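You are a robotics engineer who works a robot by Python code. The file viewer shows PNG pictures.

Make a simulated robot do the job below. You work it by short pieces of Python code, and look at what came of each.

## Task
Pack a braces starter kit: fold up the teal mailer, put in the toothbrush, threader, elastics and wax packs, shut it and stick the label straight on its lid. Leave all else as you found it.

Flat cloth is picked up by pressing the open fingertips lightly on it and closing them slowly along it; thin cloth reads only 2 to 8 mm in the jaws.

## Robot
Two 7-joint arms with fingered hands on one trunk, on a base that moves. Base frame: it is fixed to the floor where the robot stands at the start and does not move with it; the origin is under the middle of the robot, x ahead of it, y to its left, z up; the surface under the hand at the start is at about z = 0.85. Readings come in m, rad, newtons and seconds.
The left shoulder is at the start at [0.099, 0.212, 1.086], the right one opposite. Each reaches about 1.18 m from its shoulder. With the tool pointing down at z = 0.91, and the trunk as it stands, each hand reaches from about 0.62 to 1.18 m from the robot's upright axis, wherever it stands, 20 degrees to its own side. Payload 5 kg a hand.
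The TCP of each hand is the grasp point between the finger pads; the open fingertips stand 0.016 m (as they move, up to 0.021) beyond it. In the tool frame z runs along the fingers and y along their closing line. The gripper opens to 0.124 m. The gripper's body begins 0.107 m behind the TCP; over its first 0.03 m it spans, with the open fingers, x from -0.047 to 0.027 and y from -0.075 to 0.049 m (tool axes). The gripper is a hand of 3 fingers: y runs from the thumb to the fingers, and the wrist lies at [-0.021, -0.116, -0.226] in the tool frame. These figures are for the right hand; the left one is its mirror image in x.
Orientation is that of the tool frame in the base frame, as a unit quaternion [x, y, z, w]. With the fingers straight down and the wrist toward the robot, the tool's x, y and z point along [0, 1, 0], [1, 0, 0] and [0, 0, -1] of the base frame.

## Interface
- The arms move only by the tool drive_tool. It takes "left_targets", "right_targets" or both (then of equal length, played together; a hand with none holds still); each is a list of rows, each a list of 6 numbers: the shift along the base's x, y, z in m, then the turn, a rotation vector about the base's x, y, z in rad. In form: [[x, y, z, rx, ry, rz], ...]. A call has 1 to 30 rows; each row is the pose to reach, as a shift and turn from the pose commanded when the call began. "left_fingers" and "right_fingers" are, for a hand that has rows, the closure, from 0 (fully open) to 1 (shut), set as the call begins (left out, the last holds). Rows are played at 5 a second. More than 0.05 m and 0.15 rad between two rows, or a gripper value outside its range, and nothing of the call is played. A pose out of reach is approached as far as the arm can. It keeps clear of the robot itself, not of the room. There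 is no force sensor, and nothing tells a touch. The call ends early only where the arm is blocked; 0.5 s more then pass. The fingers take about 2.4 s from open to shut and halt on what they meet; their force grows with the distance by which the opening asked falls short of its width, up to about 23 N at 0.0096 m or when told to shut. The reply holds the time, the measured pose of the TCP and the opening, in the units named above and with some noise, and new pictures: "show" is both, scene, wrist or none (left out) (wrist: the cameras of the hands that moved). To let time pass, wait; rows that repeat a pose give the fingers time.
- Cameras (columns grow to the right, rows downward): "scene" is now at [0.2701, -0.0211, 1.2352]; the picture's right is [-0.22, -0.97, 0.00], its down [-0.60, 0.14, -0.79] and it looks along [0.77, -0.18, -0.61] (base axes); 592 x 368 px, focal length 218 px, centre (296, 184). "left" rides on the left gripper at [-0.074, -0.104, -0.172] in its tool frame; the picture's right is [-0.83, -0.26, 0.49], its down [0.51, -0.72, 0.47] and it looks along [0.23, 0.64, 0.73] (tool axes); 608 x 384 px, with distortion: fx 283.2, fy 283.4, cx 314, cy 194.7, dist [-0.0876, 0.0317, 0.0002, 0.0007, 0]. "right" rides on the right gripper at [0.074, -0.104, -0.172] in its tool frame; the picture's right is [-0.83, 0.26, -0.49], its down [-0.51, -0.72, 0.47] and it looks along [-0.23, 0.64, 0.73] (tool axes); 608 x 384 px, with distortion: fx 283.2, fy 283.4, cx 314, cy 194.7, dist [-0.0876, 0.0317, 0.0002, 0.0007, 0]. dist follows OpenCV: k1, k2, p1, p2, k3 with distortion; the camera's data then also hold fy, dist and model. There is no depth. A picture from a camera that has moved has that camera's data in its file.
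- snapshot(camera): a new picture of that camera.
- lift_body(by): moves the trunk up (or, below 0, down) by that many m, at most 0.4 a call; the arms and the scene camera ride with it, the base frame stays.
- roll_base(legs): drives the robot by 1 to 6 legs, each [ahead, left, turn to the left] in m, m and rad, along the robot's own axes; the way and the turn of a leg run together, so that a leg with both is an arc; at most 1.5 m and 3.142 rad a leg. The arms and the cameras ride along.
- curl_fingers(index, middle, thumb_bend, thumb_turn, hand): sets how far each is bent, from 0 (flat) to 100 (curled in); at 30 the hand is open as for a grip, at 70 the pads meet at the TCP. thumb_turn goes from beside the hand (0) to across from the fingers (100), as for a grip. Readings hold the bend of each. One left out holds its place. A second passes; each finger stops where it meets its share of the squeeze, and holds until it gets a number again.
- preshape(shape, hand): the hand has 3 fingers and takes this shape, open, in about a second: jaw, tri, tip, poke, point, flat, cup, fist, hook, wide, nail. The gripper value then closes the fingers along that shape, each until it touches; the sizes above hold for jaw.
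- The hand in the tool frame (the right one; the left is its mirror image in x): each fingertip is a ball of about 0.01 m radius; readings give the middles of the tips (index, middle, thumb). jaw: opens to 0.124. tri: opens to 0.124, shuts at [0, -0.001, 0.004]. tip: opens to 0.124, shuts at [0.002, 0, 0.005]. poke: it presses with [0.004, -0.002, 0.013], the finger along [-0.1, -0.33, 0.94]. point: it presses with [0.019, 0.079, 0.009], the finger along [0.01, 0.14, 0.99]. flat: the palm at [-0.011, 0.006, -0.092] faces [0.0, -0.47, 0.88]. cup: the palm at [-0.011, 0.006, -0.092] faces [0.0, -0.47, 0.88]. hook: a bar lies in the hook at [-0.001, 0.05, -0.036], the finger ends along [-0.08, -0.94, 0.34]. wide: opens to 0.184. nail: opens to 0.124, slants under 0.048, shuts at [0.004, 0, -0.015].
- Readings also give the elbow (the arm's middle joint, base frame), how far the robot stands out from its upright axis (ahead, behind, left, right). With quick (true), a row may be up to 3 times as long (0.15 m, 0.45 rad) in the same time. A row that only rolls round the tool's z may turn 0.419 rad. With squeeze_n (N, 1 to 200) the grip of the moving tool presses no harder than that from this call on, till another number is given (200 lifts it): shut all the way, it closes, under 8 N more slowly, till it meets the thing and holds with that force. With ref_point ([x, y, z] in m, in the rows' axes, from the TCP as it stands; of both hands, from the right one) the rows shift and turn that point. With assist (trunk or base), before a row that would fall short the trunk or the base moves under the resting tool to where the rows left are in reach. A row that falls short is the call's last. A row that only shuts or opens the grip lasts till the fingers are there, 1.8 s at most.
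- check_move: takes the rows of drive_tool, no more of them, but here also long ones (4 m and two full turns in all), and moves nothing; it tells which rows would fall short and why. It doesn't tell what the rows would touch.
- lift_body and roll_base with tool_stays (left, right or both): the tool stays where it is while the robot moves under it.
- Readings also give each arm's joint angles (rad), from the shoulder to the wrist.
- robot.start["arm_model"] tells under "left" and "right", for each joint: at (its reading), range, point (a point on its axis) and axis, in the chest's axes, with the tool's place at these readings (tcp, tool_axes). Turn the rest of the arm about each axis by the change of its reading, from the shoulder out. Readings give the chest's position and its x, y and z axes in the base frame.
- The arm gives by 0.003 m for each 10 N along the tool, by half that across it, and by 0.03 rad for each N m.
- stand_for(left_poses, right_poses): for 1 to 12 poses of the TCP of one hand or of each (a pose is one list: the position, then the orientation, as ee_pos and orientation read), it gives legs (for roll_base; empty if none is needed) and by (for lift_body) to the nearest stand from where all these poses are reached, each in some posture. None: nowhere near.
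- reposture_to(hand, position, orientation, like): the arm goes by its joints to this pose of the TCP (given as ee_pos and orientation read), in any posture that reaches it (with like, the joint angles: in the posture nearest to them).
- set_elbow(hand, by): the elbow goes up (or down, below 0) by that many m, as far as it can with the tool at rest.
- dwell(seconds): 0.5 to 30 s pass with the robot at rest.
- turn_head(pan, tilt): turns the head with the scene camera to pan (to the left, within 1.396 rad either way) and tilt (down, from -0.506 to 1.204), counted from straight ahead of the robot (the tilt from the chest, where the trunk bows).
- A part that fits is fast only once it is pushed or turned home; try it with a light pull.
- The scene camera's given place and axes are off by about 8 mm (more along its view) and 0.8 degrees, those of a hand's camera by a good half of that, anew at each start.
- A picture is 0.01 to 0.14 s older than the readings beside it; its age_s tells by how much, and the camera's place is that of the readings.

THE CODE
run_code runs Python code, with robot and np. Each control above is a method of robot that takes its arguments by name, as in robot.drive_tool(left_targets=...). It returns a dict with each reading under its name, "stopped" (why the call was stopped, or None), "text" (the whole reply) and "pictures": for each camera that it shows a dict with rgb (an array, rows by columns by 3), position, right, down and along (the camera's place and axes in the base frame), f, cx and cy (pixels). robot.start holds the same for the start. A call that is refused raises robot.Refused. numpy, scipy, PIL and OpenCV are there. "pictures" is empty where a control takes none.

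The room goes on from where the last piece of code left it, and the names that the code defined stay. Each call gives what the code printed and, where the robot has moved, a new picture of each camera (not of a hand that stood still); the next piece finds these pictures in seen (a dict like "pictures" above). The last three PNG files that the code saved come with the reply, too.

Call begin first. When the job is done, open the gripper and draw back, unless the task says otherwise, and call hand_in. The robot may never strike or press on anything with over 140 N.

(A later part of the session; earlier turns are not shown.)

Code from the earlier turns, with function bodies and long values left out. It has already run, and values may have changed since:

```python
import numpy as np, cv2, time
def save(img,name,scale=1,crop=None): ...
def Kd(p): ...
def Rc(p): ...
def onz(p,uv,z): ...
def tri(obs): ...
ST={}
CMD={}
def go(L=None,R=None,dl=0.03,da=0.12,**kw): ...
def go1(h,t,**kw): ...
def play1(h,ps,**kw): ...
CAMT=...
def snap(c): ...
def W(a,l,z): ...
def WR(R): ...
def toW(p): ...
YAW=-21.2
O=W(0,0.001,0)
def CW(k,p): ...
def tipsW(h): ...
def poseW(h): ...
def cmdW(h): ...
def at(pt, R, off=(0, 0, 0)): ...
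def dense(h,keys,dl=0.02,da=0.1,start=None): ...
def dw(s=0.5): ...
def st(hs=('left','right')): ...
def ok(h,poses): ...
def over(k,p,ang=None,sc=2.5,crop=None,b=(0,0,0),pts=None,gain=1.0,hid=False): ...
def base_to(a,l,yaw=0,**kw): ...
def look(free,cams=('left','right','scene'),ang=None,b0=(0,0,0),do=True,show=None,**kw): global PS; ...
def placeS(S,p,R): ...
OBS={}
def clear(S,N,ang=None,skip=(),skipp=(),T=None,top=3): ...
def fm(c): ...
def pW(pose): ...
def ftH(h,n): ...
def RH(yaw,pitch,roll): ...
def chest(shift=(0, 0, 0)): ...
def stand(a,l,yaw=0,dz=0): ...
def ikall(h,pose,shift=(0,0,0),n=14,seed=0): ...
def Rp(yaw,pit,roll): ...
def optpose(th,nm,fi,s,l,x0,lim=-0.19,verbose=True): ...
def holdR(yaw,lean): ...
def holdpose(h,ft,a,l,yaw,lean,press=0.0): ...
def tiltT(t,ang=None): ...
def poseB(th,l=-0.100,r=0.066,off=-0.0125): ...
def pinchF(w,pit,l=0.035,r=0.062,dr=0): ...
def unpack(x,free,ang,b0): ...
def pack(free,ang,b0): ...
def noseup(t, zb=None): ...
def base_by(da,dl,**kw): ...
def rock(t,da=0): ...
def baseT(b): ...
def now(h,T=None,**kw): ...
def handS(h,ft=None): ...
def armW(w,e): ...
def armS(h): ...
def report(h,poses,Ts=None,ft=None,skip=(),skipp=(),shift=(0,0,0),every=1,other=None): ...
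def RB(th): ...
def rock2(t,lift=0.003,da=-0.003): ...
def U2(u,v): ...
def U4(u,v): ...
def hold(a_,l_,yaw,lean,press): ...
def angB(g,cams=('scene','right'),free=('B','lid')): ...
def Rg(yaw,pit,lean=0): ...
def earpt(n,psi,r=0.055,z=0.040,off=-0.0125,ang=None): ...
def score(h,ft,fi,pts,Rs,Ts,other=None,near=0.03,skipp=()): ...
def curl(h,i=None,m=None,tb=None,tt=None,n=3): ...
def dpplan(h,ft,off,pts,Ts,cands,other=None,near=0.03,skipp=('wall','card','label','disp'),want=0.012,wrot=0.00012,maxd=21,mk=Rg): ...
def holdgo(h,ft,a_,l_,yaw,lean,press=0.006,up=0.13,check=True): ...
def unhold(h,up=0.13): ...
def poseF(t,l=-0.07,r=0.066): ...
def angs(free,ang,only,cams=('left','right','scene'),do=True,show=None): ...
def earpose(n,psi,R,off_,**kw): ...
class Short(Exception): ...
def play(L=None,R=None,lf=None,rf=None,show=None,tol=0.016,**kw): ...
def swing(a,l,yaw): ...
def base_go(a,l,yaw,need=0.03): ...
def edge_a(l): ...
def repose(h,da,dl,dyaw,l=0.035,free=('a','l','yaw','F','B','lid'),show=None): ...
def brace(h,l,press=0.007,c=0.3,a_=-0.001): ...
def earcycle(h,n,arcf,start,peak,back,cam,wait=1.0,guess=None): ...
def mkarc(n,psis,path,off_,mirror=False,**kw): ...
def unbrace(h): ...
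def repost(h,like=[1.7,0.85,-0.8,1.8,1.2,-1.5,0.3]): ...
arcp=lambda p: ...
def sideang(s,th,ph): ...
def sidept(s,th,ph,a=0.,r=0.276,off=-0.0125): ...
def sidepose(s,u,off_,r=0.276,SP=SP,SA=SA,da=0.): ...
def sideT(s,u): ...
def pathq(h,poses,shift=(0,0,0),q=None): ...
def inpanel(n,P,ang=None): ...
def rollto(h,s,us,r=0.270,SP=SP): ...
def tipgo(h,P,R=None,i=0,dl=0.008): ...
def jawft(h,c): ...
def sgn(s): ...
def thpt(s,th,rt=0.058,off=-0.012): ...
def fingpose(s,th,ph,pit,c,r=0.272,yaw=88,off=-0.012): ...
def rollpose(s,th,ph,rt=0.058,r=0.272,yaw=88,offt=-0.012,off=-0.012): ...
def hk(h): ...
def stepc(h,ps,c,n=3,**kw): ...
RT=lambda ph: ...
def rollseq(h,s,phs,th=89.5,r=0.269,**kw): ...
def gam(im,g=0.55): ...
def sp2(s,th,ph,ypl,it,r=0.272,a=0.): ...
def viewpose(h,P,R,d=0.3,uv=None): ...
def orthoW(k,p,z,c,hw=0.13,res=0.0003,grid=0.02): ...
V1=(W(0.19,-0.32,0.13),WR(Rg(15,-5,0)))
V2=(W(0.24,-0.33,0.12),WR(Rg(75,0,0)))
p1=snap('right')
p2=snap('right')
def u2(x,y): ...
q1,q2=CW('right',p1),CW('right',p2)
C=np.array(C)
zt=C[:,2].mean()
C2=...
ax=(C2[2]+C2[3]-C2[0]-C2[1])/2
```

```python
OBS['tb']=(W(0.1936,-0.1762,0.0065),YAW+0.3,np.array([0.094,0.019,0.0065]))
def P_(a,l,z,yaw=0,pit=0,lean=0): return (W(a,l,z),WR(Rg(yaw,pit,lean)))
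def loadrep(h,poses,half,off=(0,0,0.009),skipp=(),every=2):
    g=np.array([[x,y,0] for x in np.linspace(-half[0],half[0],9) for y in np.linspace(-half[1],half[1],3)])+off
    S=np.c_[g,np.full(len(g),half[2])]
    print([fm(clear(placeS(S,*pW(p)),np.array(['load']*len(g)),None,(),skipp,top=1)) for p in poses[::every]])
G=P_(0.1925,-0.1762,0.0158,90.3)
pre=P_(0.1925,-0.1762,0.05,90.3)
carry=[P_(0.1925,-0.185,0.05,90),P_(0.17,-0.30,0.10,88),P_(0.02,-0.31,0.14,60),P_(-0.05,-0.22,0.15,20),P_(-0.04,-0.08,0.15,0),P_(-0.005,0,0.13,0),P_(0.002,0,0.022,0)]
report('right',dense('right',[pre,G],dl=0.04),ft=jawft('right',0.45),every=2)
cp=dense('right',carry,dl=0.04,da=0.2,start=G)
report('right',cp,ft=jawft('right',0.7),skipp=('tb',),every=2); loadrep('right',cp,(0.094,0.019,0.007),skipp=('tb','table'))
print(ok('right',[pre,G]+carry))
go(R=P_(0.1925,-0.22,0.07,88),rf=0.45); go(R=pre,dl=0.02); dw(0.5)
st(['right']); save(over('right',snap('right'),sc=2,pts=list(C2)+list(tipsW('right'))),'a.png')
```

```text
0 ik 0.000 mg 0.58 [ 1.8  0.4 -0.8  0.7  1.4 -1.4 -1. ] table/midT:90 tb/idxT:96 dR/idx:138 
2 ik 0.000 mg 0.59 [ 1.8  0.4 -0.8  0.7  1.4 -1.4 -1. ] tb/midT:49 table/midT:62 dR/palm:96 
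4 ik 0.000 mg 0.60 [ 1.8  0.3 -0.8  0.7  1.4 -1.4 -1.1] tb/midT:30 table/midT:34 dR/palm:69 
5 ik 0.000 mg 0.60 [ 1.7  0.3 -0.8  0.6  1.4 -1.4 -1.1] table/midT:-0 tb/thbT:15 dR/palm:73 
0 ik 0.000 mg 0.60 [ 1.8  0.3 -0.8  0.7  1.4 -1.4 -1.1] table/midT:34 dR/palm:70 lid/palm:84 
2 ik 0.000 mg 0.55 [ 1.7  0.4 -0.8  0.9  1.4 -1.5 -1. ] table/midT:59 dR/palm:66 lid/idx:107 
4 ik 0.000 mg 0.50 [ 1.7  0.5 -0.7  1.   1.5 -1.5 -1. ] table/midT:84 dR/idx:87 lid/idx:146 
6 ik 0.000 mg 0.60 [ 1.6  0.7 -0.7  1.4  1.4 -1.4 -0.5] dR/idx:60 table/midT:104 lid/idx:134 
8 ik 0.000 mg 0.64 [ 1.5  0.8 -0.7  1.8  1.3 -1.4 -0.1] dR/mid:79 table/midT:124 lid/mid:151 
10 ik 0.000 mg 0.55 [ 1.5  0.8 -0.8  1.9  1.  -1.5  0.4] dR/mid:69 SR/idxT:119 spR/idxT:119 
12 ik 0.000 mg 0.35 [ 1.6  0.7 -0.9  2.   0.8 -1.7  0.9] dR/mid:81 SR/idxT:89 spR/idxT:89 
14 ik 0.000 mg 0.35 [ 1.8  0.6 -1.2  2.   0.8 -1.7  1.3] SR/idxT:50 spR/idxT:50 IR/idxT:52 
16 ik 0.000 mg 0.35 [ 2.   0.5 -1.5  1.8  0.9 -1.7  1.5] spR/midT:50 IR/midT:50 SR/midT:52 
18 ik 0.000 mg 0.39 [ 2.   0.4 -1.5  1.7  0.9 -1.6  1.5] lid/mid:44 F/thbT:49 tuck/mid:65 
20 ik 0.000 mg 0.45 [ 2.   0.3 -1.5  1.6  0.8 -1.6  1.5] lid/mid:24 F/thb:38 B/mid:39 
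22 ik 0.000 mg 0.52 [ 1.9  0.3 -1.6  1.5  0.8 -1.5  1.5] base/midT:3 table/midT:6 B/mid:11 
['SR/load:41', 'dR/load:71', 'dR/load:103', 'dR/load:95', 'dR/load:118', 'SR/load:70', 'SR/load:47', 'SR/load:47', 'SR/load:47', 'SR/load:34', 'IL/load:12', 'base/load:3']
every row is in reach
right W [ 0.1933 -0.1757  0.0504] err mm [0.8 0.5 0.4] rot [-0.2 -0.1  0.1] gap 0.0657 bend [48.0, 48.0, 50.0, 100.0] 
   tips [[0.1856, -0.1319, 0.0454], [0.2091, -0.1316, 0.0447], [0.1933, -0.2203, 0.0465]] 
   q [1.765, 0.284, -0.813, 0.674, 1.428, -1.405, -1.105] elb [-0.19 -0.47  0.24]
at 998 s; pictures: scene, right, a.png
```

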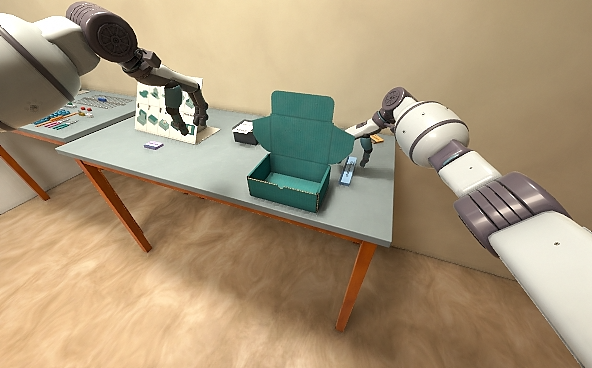

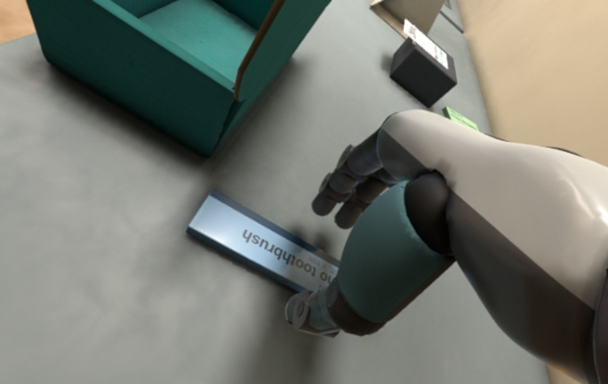

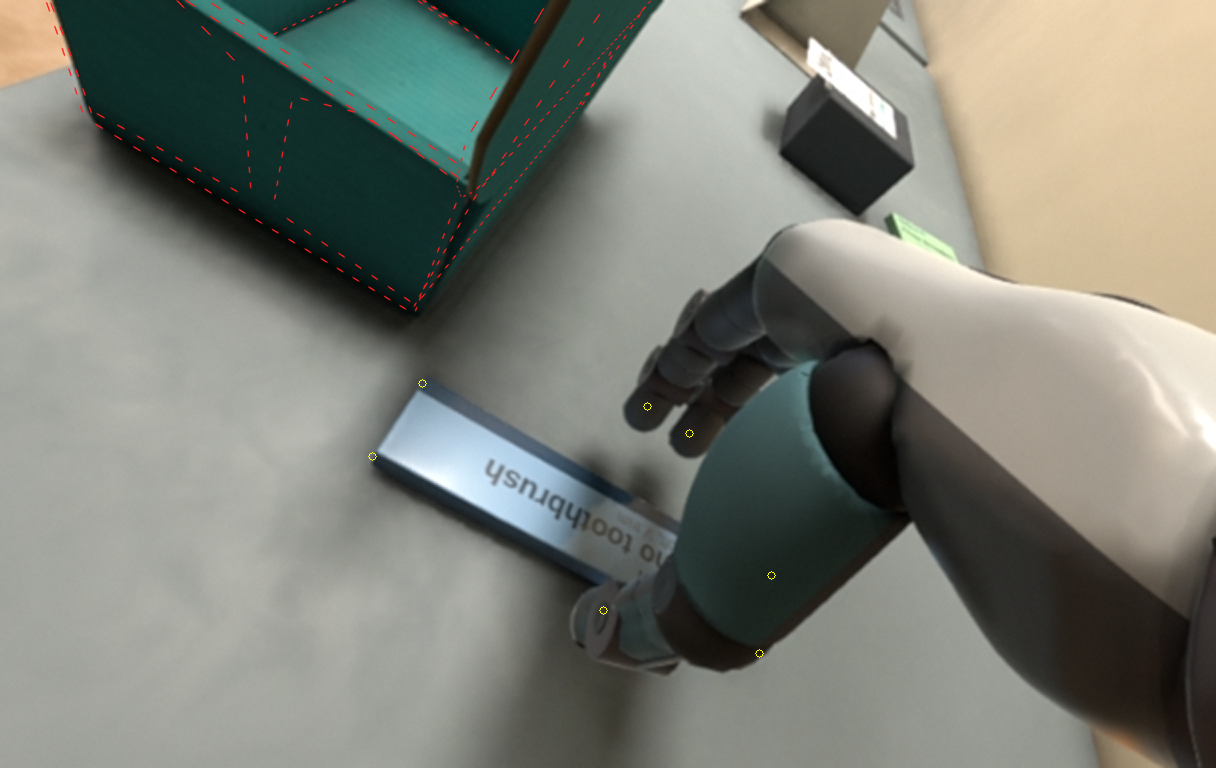

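```python
def grab(h,a,l,yaw,z=0.0152,sq=12,lift=0.03,pit=1.0):
    go1(h,P_(a,l,z,yaw,pit),dl=0.008); print('down',tipsW(h).round(4).tolist())
    play1(h,[CMD[h]]*6,**{hk(h):1.0},squeeze_n=sq); dw(0.6); print('shut',ST[h+'_finger_gap'],tipsW(h).round(4).tolist())
    go1(h,P_(a,l,z+lift,yaw,pit),dl=0.008); dw(0.5); print('up',ST[h+'_finger_gap'],tipsW(h).round(4).tolist())
grab('right',0.1925,-0.1762,90.3)
```

```text
down [[0.1855, -0.1305, 0.0125], [0.209, -0.1303, 0.0118], [0.1928, -0.219, 0.0121]]
shut 0.0297 [[0.1836, -0.1562, 0.0121], [0.2084, -0.1544, 0.0133], [0.1937, -0.2106, 0.0122]]
up 0.0286 [[0.186, -0.1516, 0.0394], [0.21, -0.1517, 0.04], [0.1938, -0.207, 0.0409]]
at 1005 s; pictures: scene, right
```

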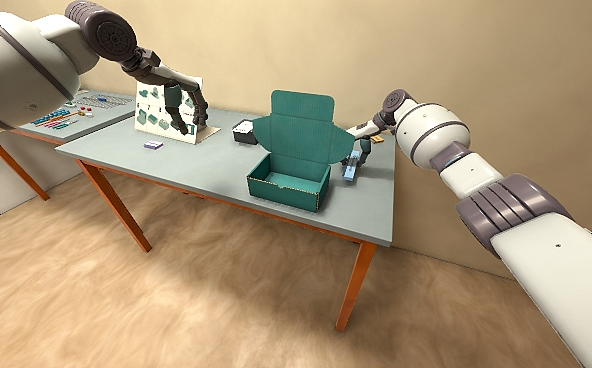

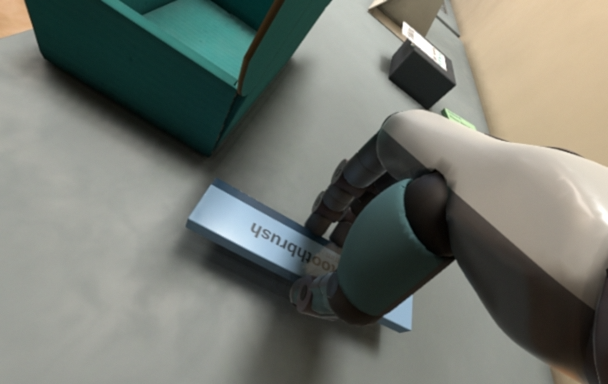

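```python
p=snap('right'); q=CW('right',p)
pts=np.array(C2)+[0,-0.003,0.028]
save(gam(over('right',p,sc=4,crop=(160,140,440,360),pts=list(pts)+list(tipsW('right')))),'a.png')
ps=snap('scene'); save(over('scene',ps,sc=8,crop=(310,120,400,210),pts=list(pts)),'b.png')
```

```text
at 1005 s; pictures: a.png, b.png
```

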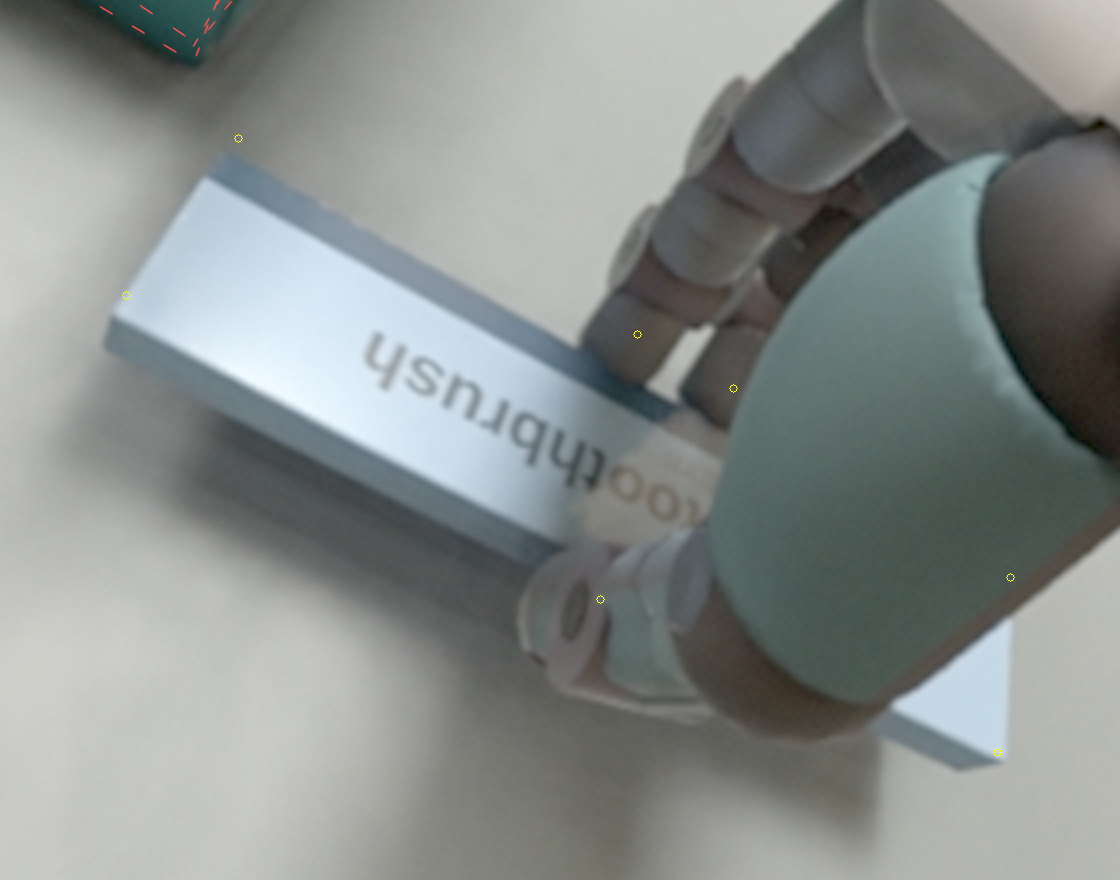

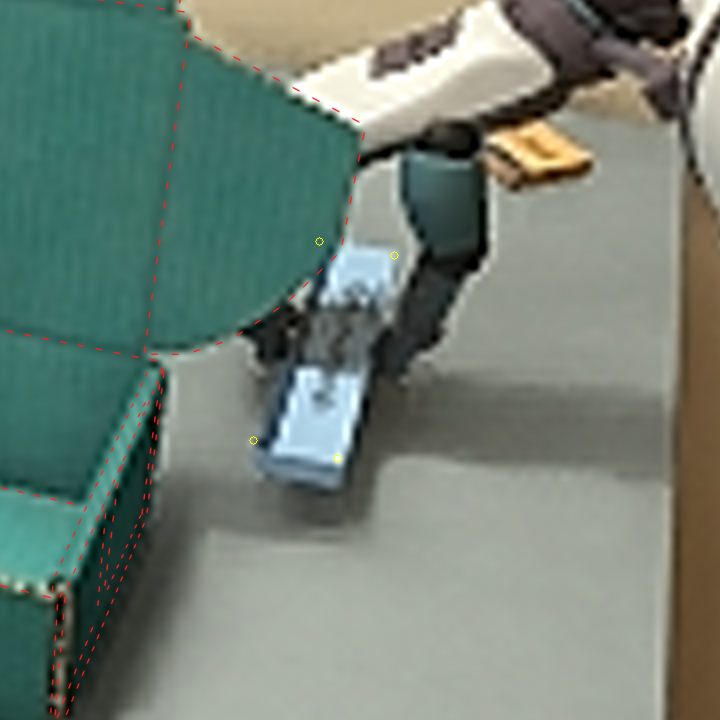

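```python
O0,Y0=O.copy(),YAW
look(['a','l','yaw','F','B','lid'])
carry=[P_(0.1925,-0.19,0.055,90,1),P_(0.17,-0.30,0.10,88,1),P_(0.02,-0.31,0.14,60,1),P_(-0.04,-0.22,0.15,20,1),P_(-0.03,-0.08,0.15,0,1),P_(-0.003,0,0.125,0,1)]
play(R=dense('right',carry,dl=0.022,da=0.09)); dw(0.5); st(['right'])
look(['a','l','yaw','F','B','lid'],show=('left','right','scene'))
```

```text
edgefit {'a': 2.6, 'l': 1.2, 'yaw': -0.3, 'F': 85.0, 'B': 83.1, 'lid': 2.2} n 948 med 0.31
O [ 0.6738 -0.2085  0.85  ] YAW -11.83 {'F': 85.0, 'B': 83.1, 'lid': 2.2, 'eFL': 90.0, 'eBL': 90.0, 'SL': 90.0, 'spL': 90.0, 'IL': 90.0, 'eFR': 90.0, 'eBR': 90.0, 'SR': 90.0, 'spR': 90.0, 'IR': 90.0, 'dR': 1.0}
right W [-0.0041 -0.0007  0.1212] err mm [-1.1 -0.7 -3.8] rot [-0.1  0.1 -0.3] gap 0.0285 bend [62.0, 61.0, 57.0, 100.0] 
   tips [[0.0168, 0.0071, 0.116], [0.019, -0.0172, 0.1173], [-0.0367, -0.0008, 0.1171]] 
   q [1.721, 0.209, -1.11, 1.559, 0.511, -1.787, 1.269] elb [-0.2  -0.43  0.21]
edgefit {'a': 2.8, 'l': -0.4, 'yaw': -0.4, 'F': 82.3, 'B': 87.2, 'lid': -2.6} n 723 med 0.42
O [ 0.6764 -0.2095  0.85  ] YAW -12.23 {'F': 82.3, 'B': 87.2, 'lid': -2.6, 'eFL': 90.0, 'eBL': 90.0, 'SL': 90.0, 'spL': 90.0, 'IL': 90.0, 'eFR': 90.0, 'eBR': 90.0, 'SR': 90.0, 'spR': 90.0, 'IR': 90.0, 'dR': 1.0}
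at 1013 s; pictures: scene, right, a.png, b.png, c.png
```

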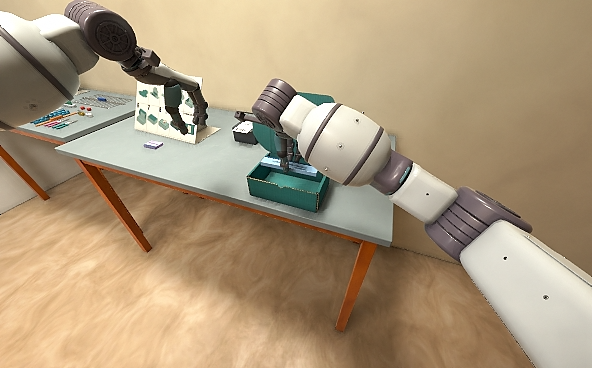

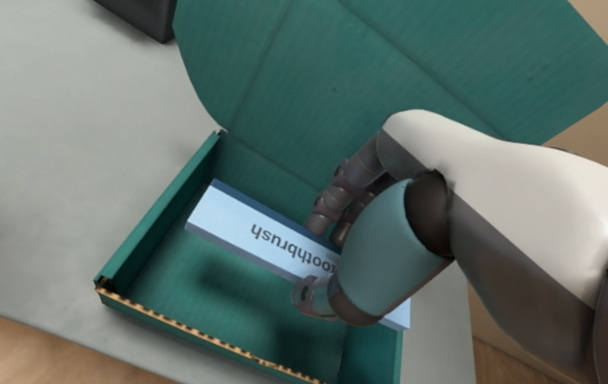

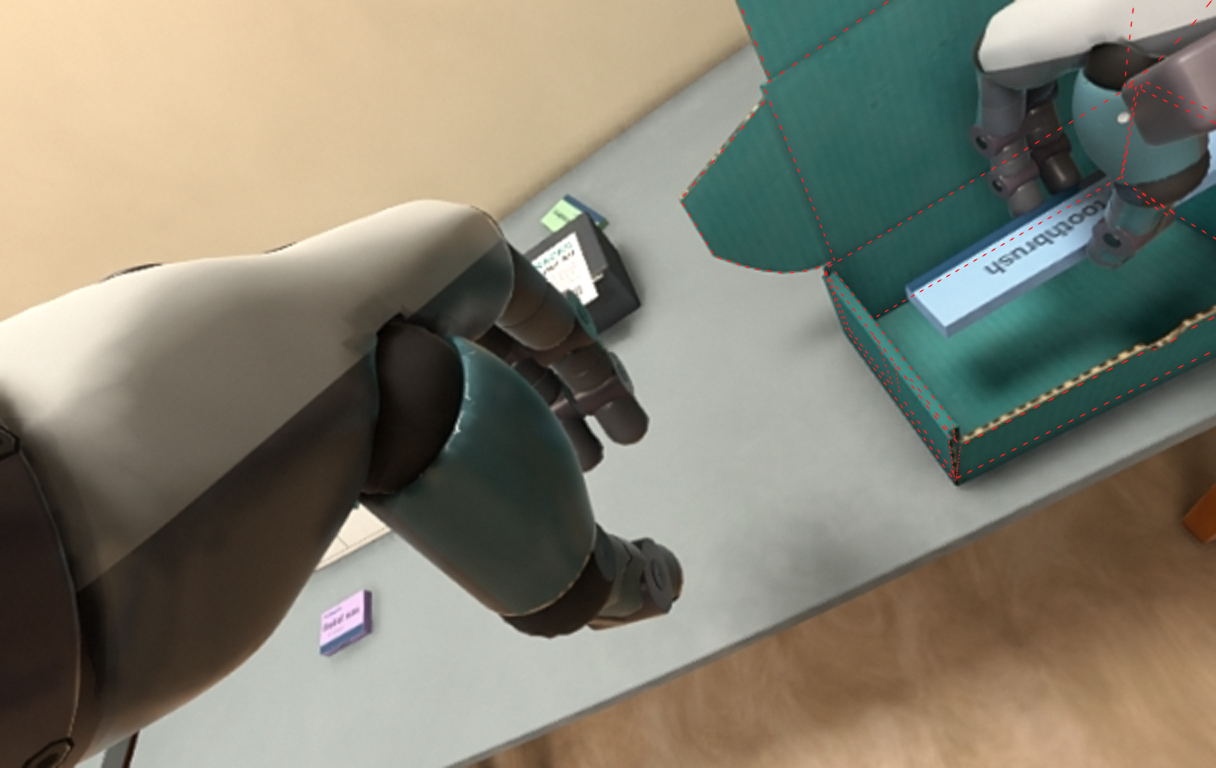

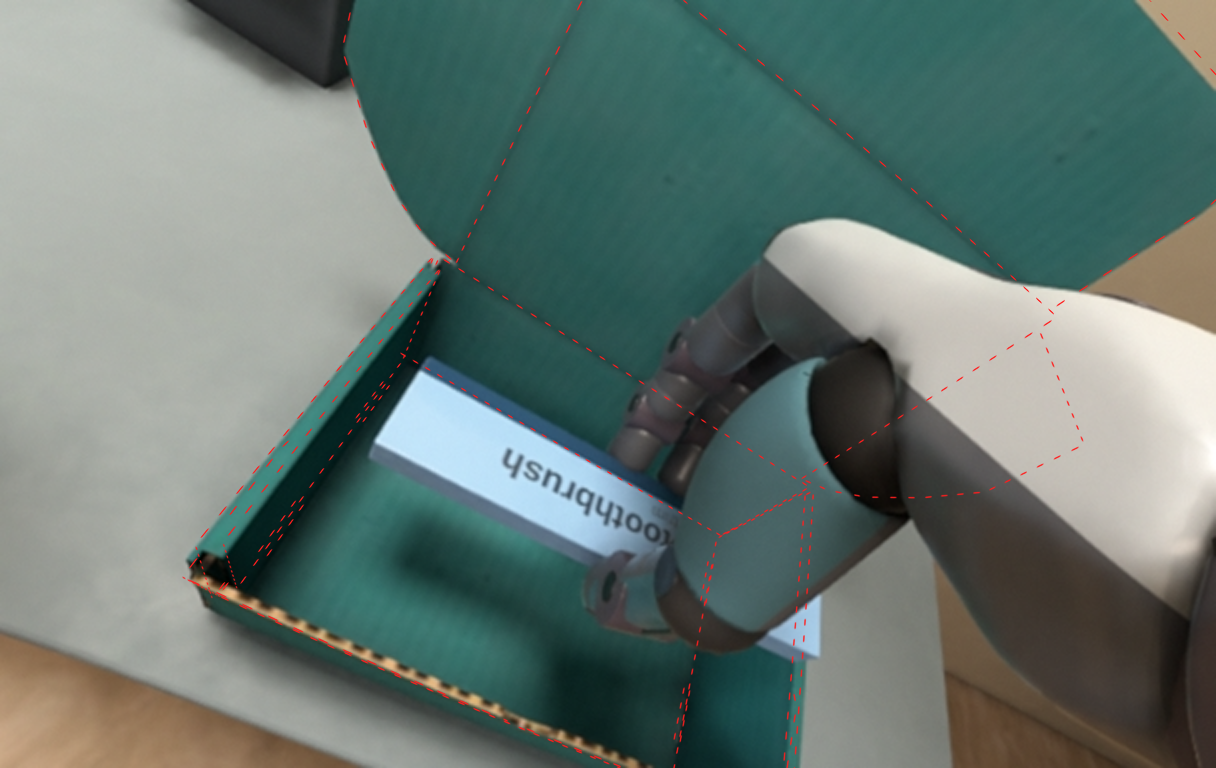

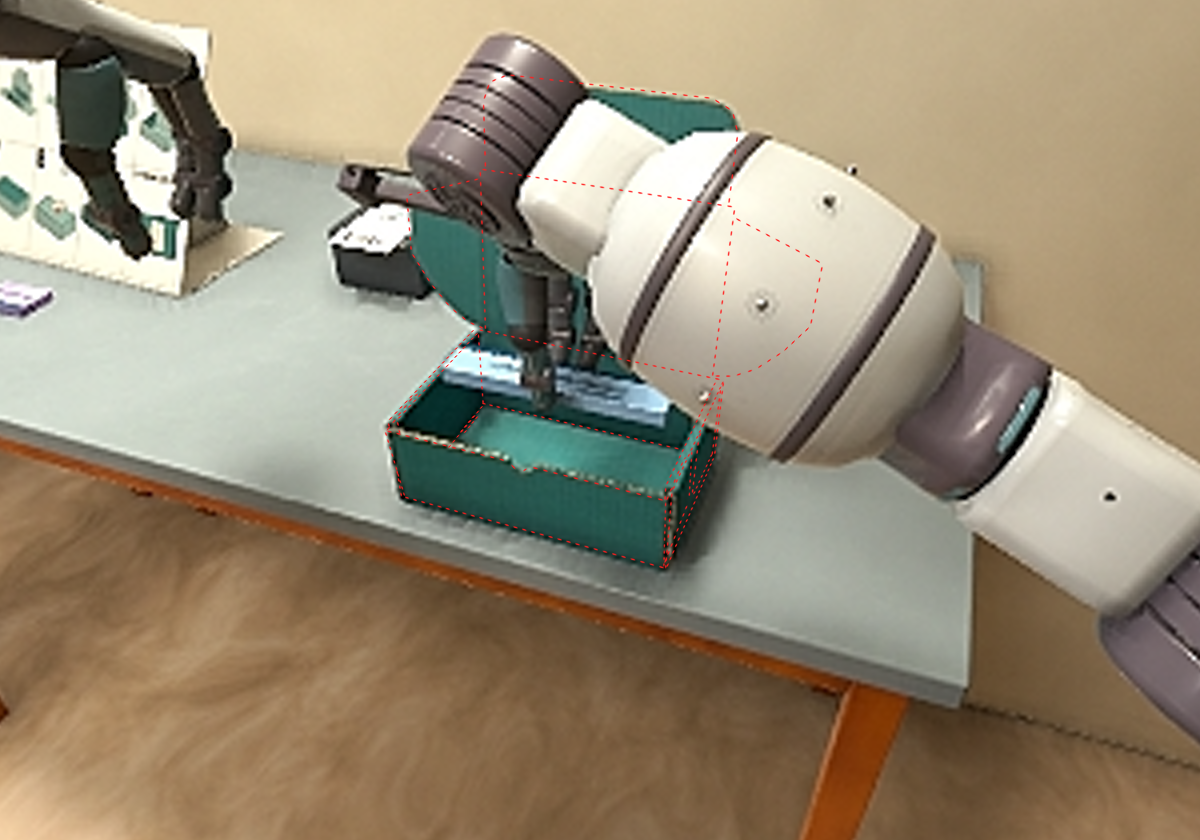

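```python
O[:]=W(-0.002,0,0); 
def lowerto(h,a,l,z,yaw,pit=1.0,lean=0):
    go1(h,P_(a,l,z+0.012,yaw,pit,lean),dl=0.012); e=poseW(h)[0]-cmdW(h)[0]; print('err',(e*1000).round(1))
    go1(h,P_(a-e[0],l-e[1],z-e[2],yaw,pit,lean),dl=0.004); dw(0.5); print(poseW(h)[0],tipsW(h).round(4).tolist())
lowerto('right',0.003,0,0.0195,0.2)
play(R=[CMD['right']]*4,rf=0.6); dw(0.5); print(ST['right_finger_gap'])
p,R=cmdW('right'); go(R=(W(p[0]-0.003,p[1],0.045),None),dl=0.008); go(R=P_(-0.03,-0.02,0.13,0,5)); dw(0.5)
```

```text
err [2.9 0.3 0.3]
[0.0009 0.0003 0.02  ] [[0.0217, 0.0082, 0.0148], [0.0227, -0.0157, 0.0152], [-0.0318, -0.0, 0.0159]]
0.0489
at 1023 s; pictures: scene, right
```

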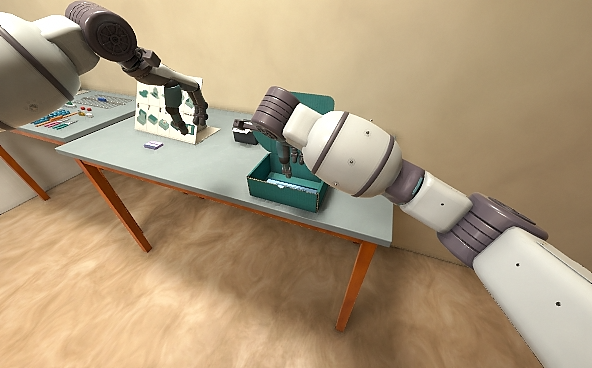

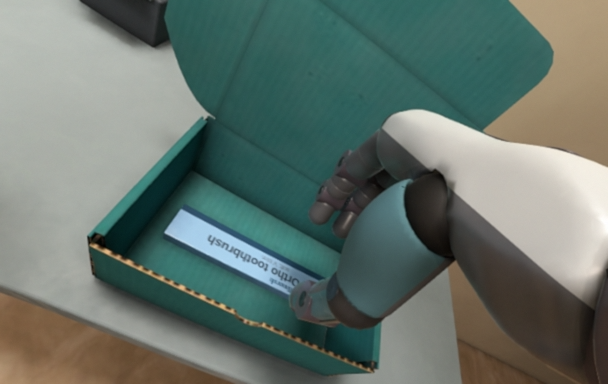

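```python
p=snap('right'); q=CW('right',p)
print([onz(q,u,0.016).round(4) for u in((184,207),(164,235))])
c=0.45; ft=jawft('right',c); Rp_=Rg(80,0,0)
mid=(ft[1]+ft[2])/2
print(Rp_.apply(ft-mid).round(4))
push=[at((a,0.0,z),Rp_,mid) for a,z in((-0.03,0.12),(-0.037,0.05),(-0.037,0.0155),(0.0,0.0155),(0.022,0.0155))]
report('right',push,ft=ft,skipp=('tb','base','table')); print(ok('right',push))
```

```text
[array([0.0148, 0.0901, 0.016 ]), array([-0.0233,  0.0897,  0.016 ])]
[[-0.0091  0.0463  0.    ]
 [ 0.0155  0.042  -0.001 ]
 [-0.0155 -0.042   0.001 ]]
0 ik 0.000 mg 0.78 [ 1.8  0.4 -1.1  1.5  1.3 -1.2 -0.1] F/thbT:44 spL/idxT:64 IL/idxT:64 
1 ik 0.000 mg 0.79 [ 1.7  0.4 -1.1  1.5  1.3 -1.2 -0.1] F/thbT:18 spL/mid:41 IL/mid:41 
2 ik 0.000 mg 0.79 [ 1.6  0.4 -1.2  1.5  1.2 -1.1 -0.1] F/thb:13 IL/mid:40 eFL/mid:44 
3 ik 0.000 mg 0.76 [ 1.7  0.4 -1.1  1.4  1.3 -1.1 -0.2] lid/wrist:33 dR/wrist:34 tuck/wrist:34 
4 ik 0.000 mg 0.74 [ 1.7  0.3 -1.1  1.3  1.3 -1.1 -0.3] lid/wrist:12 tuck/wrist:13 dR/wrist:13 
every row is in reach
at 1023 s; pictures: scene
```

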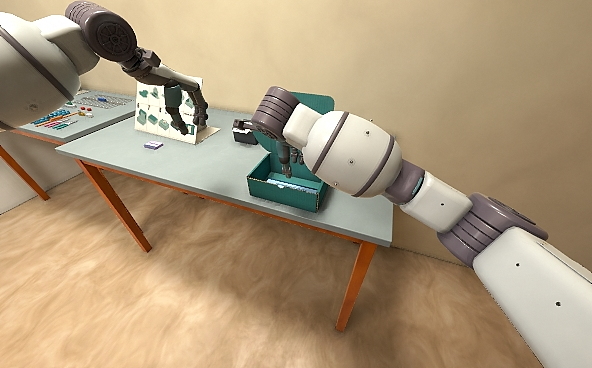

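```python
for ln in(-10,10):
    print(ln,Rg(100,0,ln).apply([0,0,-1]).round(2))
push=[at((a,-0.002,z),Rg(100,0,ln),mid) for a,z,ln in((-0.035,0.12,0),(-0.038,0.05,0),(-0.038,0.016,0),(-0.01,0.016,3),(0.021,0.017,7))]
print((Rg(100,0,7).apply(ft-mid)).round(4))
report('right',push,ft=ft,skipp=('tb','base','table'))
push=[at((a,-0.002,z),Rg(100,0,-ln),mid) for a,z,ln in((-0.035,0.12,0),(-0.038,0.05,0),(-0.038,0.016,0),(-0.01,0.016,3),(0.021,0.017,7))]
print((Rg(100,0,-7).apply(ft-mid)).round(4))
report('right',push,ft=ft,skipp=('tb','base','table'))
```

```text
-10 [-0.17 -0.03  0.98]
10 [0.17 0.03 0.98]
[[-0.0243  0.0405  0.0021]
 [ 0.0001  0.0447 -0.002 ]
 [-0.0001 -0.0447  0.002 ]]
0 ik 0.000 mg 0.71 [ 1.8  0.4 -1.1  1.4  1.5 -1.3 -0.5] F/idxT:34 tuck/wrist:46 spR/thbT:64 
1 ik 0.000 mg 0.76 [ 1.7  0.4 -1.1  1.4  1.5 -1.2 -0.6] F/idxT:8 tuck/wrist:33 spL/mid:40 
2 ik 0.000 mg 0.76 [ 1.7  0.4 -1.2  1.4  1.5 -1.2 -0.6] F/idxT:3 tuck/wrist:30 lid/wrist:30 
3 ik 0.000 mg 0.71 [ 1.7  0.3 -1.1  1.2  1.6 -1.2 -0.7] tuck/wrist:-10 lid/wrist:-9 dR/wrist:-7 
4 ik 0.000 mg 0.65 [ 1.7  0.2 -1.1  1.   1.6 -1.3 -0.8] tuck/wrist:-37 lid/wrist:-36 dR/wrist:-30 
[[-0.0243  0.0405 -0.0021]
 [ 0.0003  0.0448 -0.    ]
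 [-0.0003 -0.0448  0.    ]]
0 ik 0.000 mg 0.71 [ 1.8  0.4 -1.1  1.4  1.5 -1.3 -0.5] F/idxT:34 tuck/wrist:46 spR/thbT:64 
1 ik 0.000 mg 0.76 [ 1.7  0.4 -1.1  1.4  1.5 -1.2 -0.6] F/idxT:8 tuck/wrist:33 spL/mid:40 
2 ik 0.000 mg 0.76 [ 1.7  0.4 -1.2  1.4  1.5 -1.2 -0.6] F/idxT:3 tuck/wrist:30 lid/wrist:30 
3 ik 0.000 mg 0.75 [ 1.7  0.3 -1.1  1.3  1.5 -1.2 -0.7] tuck/wrist:15 lid/wrist:15 dR/wrist:17 
4 ik 0.000 mg 0.74 [ 1.7  0.3 -1.1  1.3  1.4 -1.1 -0.7] tuck/wrist:1 lid/wrist:2 dR/wrist:4
at 1023 s; pictures: none, as the robot has not moved
```

```python
c=0.85; ft=jawft('right',c); mid=ft[1]
push=[at((a,-0.004,z),Rg(80,0,ln),mid) for a,z,ln in((-0.033,0.12,0),(-0.037,0.05,0),(-0.037,0.0165,0),(-0.01,0.0168,-4),(0.021,0.018,-8))]
report('right',push,ft=ft,skipp=('tb','table'))
go(R=push[0],rf=c,da=0.1); play(R=dense('right',push[1:3],dl=0.01)); print(tipsW('right').round(4).tolist())
play(R=dense('right',push[3:],dl=0.005)); print(tipsW('right').round(4).tolist())
play(R=dense('right',[at((0.01,-0.004,0.03),Rg(80,0,-8),mid),at((-0.01,-0.02,0.13),Rg(70,0,-5),mid),P_(-0.04,-0.06,0.15,10,0)],dl=0.02)); dw(0.5)
look(['a','l','yaw','F','B','lid'],show=('right',))
```

```text
0 ik 0.000 mg 0.77 [ 1.7  0.4 -1.1  1.6  1.3 -1.2 -0.1] F/idxT:37 spR/thbT:71 IR/thbT:71 
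1 ik 0.000 mg 0.84 [ 1.7  0.4 -1.1  1.6  1.3 -1.2 -0.1] F/idxT:9 base/midT:36 spR/thb:45 
2 ik 0.000 mg 0.84 [ 1.6  0.4 -1.2  1.6  1.2 -1.1 -0.1] base/midT:3 F/idxT:4 spR/thb:40 
3 ik 0.000 mg 0.83 [ 1.6  0.4 -1.2  1.5  1.2 -1.1 -0.2] base/idxT:3 F/thb:27 IR/thb:41 
4 ik 0.000 mg 0.82 [ 1.7  0.4 -1.2  1.5  1.2 -1.1 -0.2] base/idxT:2 IR/thb:42 spR/thb:42 
[[-0.062, -0.0021, 0.0145], [-0.0373, -0.0061, 0.0141], [-0.059, -0.0415, 0.0158]]
[[-0.0032, -0.0026, 0.0138], [0.0213, -0.0066, 0.0168], [-0.0006, -0.0419, 0.0165]]
edgefit {'a': -3.0, 'l': -0.4, 'yaw': 0.2, 'F': 86.2, 'B': 83.5, 'lid': 0.9} n 866 med 0.29
O [ 0.6715 -0.2089  0.85  ] YAW -11.99 {'F': 86.2, 'B': 83.5, 'lid': 0.9, 'eFL': 90.0, 'eBL': 90.0, 'SL': 90.0, 'spL': 90.0, 'IL': 90.0, 'eFR': 90.0, 'eBR': 90.0, 'SR': 90.0, 'spR': 90.0, 'IR': 90.0, 'dR': 1.0}
at 1037 s; pictures: scene, right, b.png
```

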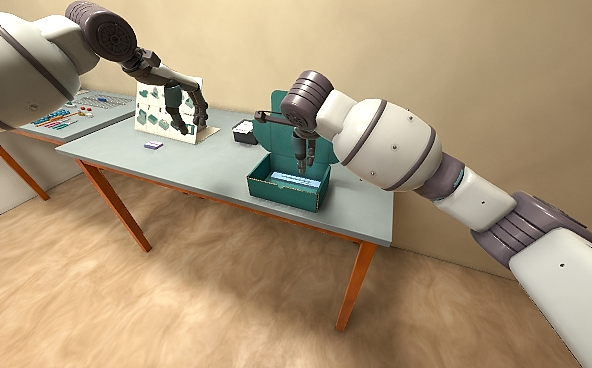

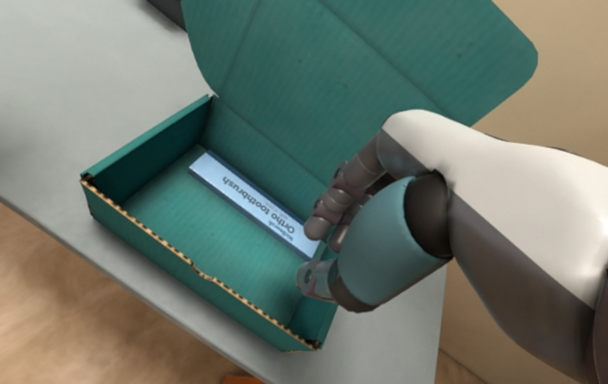

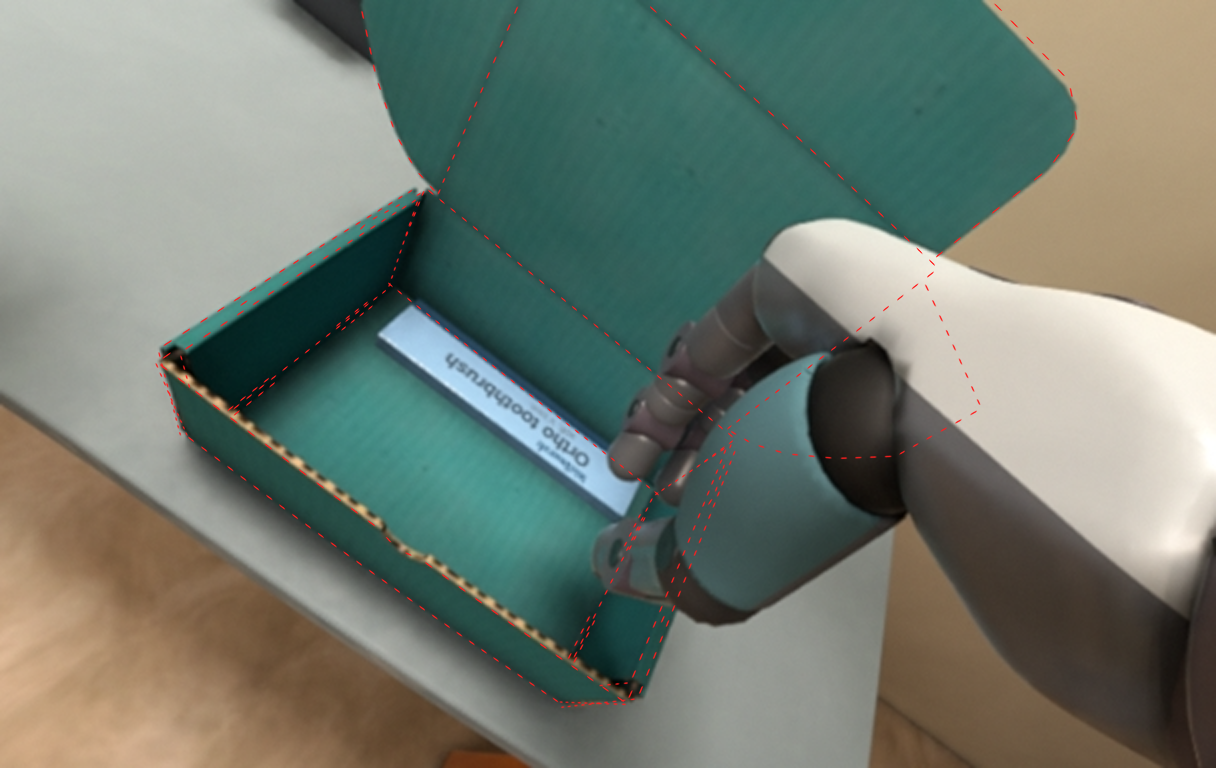

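```python
OBS['tb']=(W(0.052,-0.003,0.0095),YAW+90,np.array([0.094,0.019,0.0065]))
go(R=P_(-0.05,-0.25,0.19,20)); go(R=P_(0.08,-0.39,0.2,20),L=P_(-0.04,0.37,0.22,-15)); go(L=P_(0.12,0.38,0.2,-15))
st()
base_to(-0.66,0.04,0,tool_stays='both'); st()
q2=CW('right',p2); print([onz(q2,u2(*u),0.01).round(3) for u in((718,82),(775,105),(789,131),(725,100))])
```

```text
REPLY: left hand out of reach, approached as far as the arm can: row 6 (row 6: the arm is stretched; short by 0.009 m and 0.0 rad)
STOPPED: None
left off by [-0.0103 -0.0004  0.0011]
Traceback (most recent call last):
  File "code156", line 2, in <module>
    go(R=P_(-0.05,-0.25,0.19,20)); go(R=P_(0.08,-0.39,0.2,20),L=P_(-0.04,0.37,0.22,-15)); go(L=P_(0.12,0.38,0.2,-15))
                                                                                          ~~^^^^^^^^^^^^^^^^^^^^^^^^^
Short
at 1043 s; pictures: scene, right, left
```

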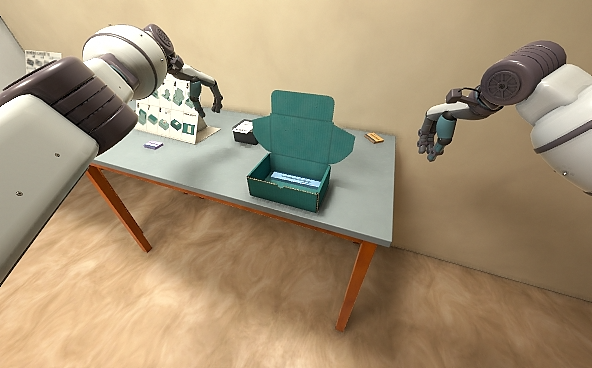

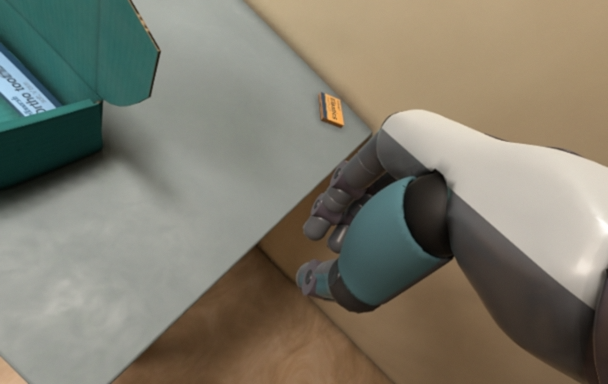

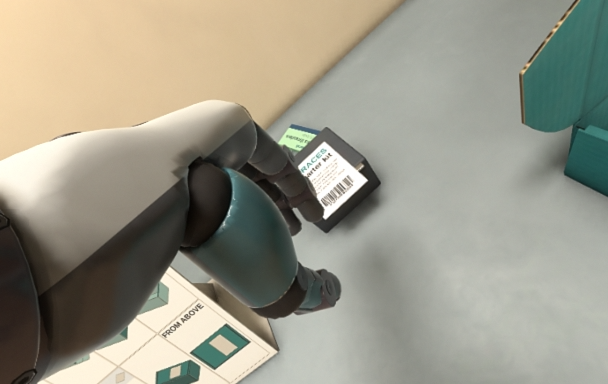

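```python
go(L=P_(0.08,0.37,0.2,-15))
base_to(-0.68,0.04,0,tool_stays='both'); st()
q2=CW('right',p2); print([onz(q2,u2(*u),0.01).round(3) for u in((718,82),(775,105),(789,131),(725,100))])
```

```text
base [-0.6817  0.0406  0.    ] 0.19058715206881516
left W [0.0825 0.3685 0.2006] err mm [0. 0. 0.] rot [-0.  0.  0.] gap 0.0397 bend [56.0, 56.0, 58.0, 100.0] 
   tips [[0.1108, 0.3525, 0.1965], [0.1167, 0.3742, 0.1957], [0.0511, 0.3775, 0.1969]] 
   q [2.011, 1.141, -1.325, 1.852, 1.309, -1.159, 0.471] elb [-0.38  0.67  0.35]
right W [ 0.08   -0.3878  0.1968] err mm [0. 0. 0.] rot [ 0. -0.  0.] gap 0.0169 bend [64.0, 64.0, 64.0, 100.0] 
   tips [[0.0946, -0.3744, 0.1915], [0.1032, -0.396, 0.1912], [0.0617, -0.3947, 0.1932]] 
   q [1.552, 1.171, -0.735, 1.738, 1.347, -1.288, 0.115] elb [-0.4  -0.6   0.27]
[array([0.398, 0.32 , 0.01 ]), array([0.5  , 0.361, 0.01 ]), array([0.517, 0.31 , 0.01 ]), array([0.406, 0.283, 0.01 ])]
at 1056 s; pictures: scene, left
```

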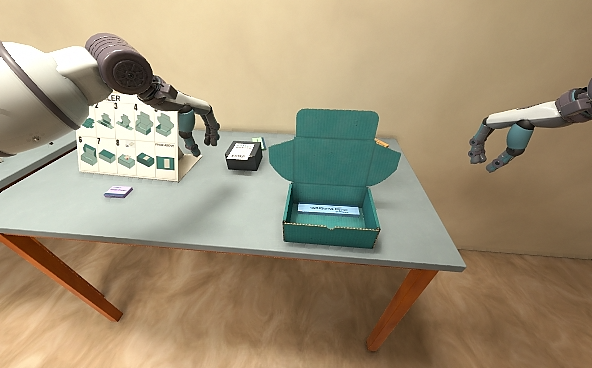

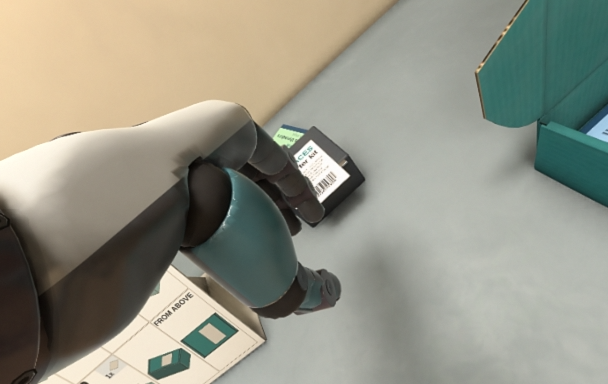

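```python
V1=P_(0.42,0.41,0.15,-10,0); V2=P_(0.44,0.40,0.13,-55,0)
report('left',[P_(0.25,0.39,0.18,-12),V1,V2]); print(ok('left',[V1,V2]))
print(toW(OBS['wall'][0]))
```

```text
0 ik 0.000 mg 0.91 [ 2.   0.9 -1.3  1.3  1.3 -1.1  0.3] label/idxT:93 disp/midT:93 card2/palm:112 
1 ik 0.020 mg 0.28 [ 2.1  0.4 -1.4  0.3  1.6 -1.  -0.3] disp/thbT:73 card2/wrist:81 label/thbT:95 
2 ik 0.103 mg 0.32 [ 2.   0.4 -1.2  0.4  1.8 -1.3 -1.1] card2/wrist:48 disp/thbT:80 wall/mid:96 
left hand would fall short: row 1, 2 (row 1: the arm is stretched; short by 0.018 m and 0.0 rad; no clear posture reaches the last pose from here; it does with the base 0.2 m ahead and 0.0 to the left; with assist the robot looks for a place from which the rows are in reach)
left fingertips at the last pose, as now bent (base frame): [[1.189, 0.06, 0.975], [1.21, 0.069, 0.975], [1.173, 0.122, 0.976]]
[0.6423 0.3802 0.3   ]
at 1056 s; pictures: scene
```

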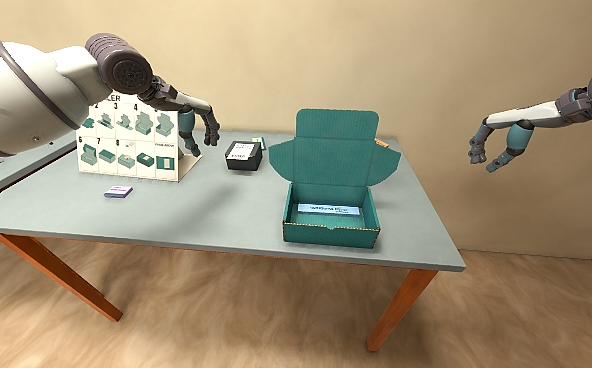

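```python
go(L=P_(0.26,0.38,0.18,-12),R=P_(0.25,-0.39,0.18,20))
base_to(-0.50,0.04,0,tool_stays='both'); st()
V1=P_(0.42,0.40,0.15,-10,0); V2=P_(0.44,0.37,0.13,-50,0)
report('left',[V1,V2]); print(ok('left',[V1,V2]))
E1=P_(0.44,-0.35,0.14,20,0); E2=P_(0.47,-0.37,0.13,55,0)
report('right',[E1,E2]); print(ok('right',[E1,E2]))
```

```text
base [-0.5041  0.0412  0.    ] 0.3624744906080615
left W [0.2602 0.3783 0.1815] err mm [-0.  0.  0.] rot [-0.  0.  0.] gap 0.0397 bend [56.0, 56.0, 58.0, 100.0] 
   tips [[0.2892, 0.3639, 0.1774], [0.294, 0.3858, 0.1766], [0.2283, 0.3857, 0.1778]] 
   q [1.983, 1.164, -1.332, 1.871, 1.262, -1.147, 0.531] elb [-0.21  0.67  0.34]
right W [ 0.2525 -0.3955  0.1797] err mm [-0.   0.1  0. ] rot [ 0. -0. -0.] gap 0.0169 bend [64.0, 64.0, 64.0, 100.0] 
   tips [[0.2671, -0.3822, 0.1744], [0.2757, -0.4037, 0.1742], [0.2342, -0.4024, 0.1761]] 
   q [1.501, 1.197, -0.716, 1.766, 1.346, -1.255, 0.113] elb [-0.24 -0.61  0.27]
0 ik 0.000 mg 0.94 [ 2.   0.9 -1.3  1.4  1.3 -1.1  0.3] card2/arm:24 disp/thbT:71 label/thbT:91 
1 ik 0.000 mg 0.83 [ 1.9  0.7 -1.2  1.   1.7 -1.2 -0.7] card2/arm:-4 disp/thbT:72 wall/mid:93 
every row is in reach
0 ik 0.000 mg 0.75 [ 1.7  0.8 -0.8  1.2  1.2 -1.3 -0.1] wall/mid:96 table/idxT:124 dR/arm:206 
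1 ik 0.000 mg 0.57 [ 1.9  0.6 -0.8  0.6  1.5 -1.4 -1. ] wall/mid:76 table/idxT:115 dR/arm:200 
every row is in reach
at 1065 s; pictures: scene, right, left
```

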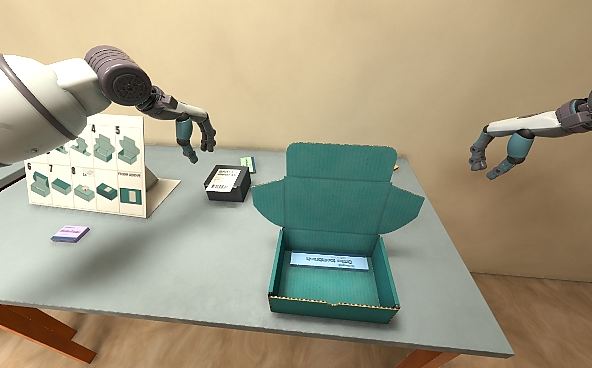

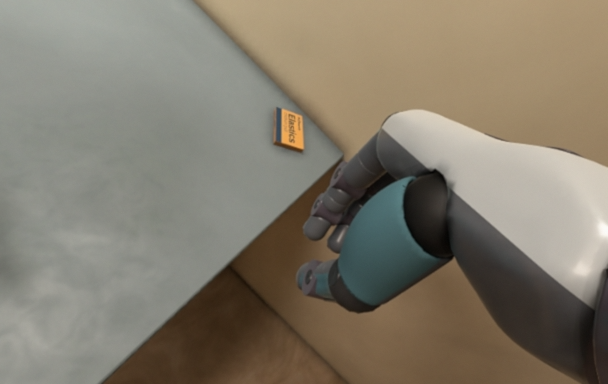

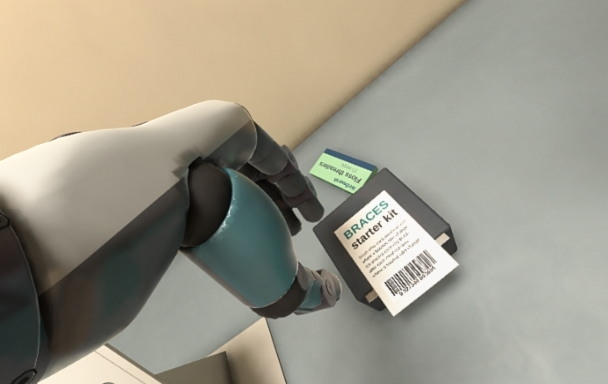

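```python
pA=snap('left'); eA=snap('right')
base_to(-0.50,-0.08,0,tool_stays='both'); st(['left'])
V1=P_(0.42,0.38,0.15,-20,0); V2=P_(0.45,0.32,0.10,-72,0)
report('left',[V1,V2]); print(ok('left',[V1,V2])); print(now('left'))
```

```text
base [-0.4992 -0.0836  0.    ] 0.3624744906080615
left W [0.2606 0.3759 0.181 ] err mm [0. 0. 0.] rot [-0.  0.  0.] gap 0.0397 bend [56.0, 56.0, 58.0, 100.0] 
   tips [[0.2896, 0.3615, 0.1769], [0.2944, 0.3835, 0.1761], [0.2287, 0.3833, 0.1773]] 
   q [1.981, 1.293, -1.33, 1.747, 1.408, -1.08, 0.264] elb [-0.26  0.58  0.35]
0 ik 0.000 mg 0.96 [ 2.   0.9 -1.3  1.2  1.5 -1.  -0.2] card2/arm:47 disp/thbT:71 label/thbT:88 
1 ik 0.000 mg 0.45 [ 2.   0.6 -1.2  0.5  1.9 -1.5 -1.4] card2/arm:68 disp/thbT:76 table/midT:85 
every row is in reach
left label/midT:94 disp/midT:94 card2/wrist:123 table/midT:166
None
at 1071 s; pictures: scene
```

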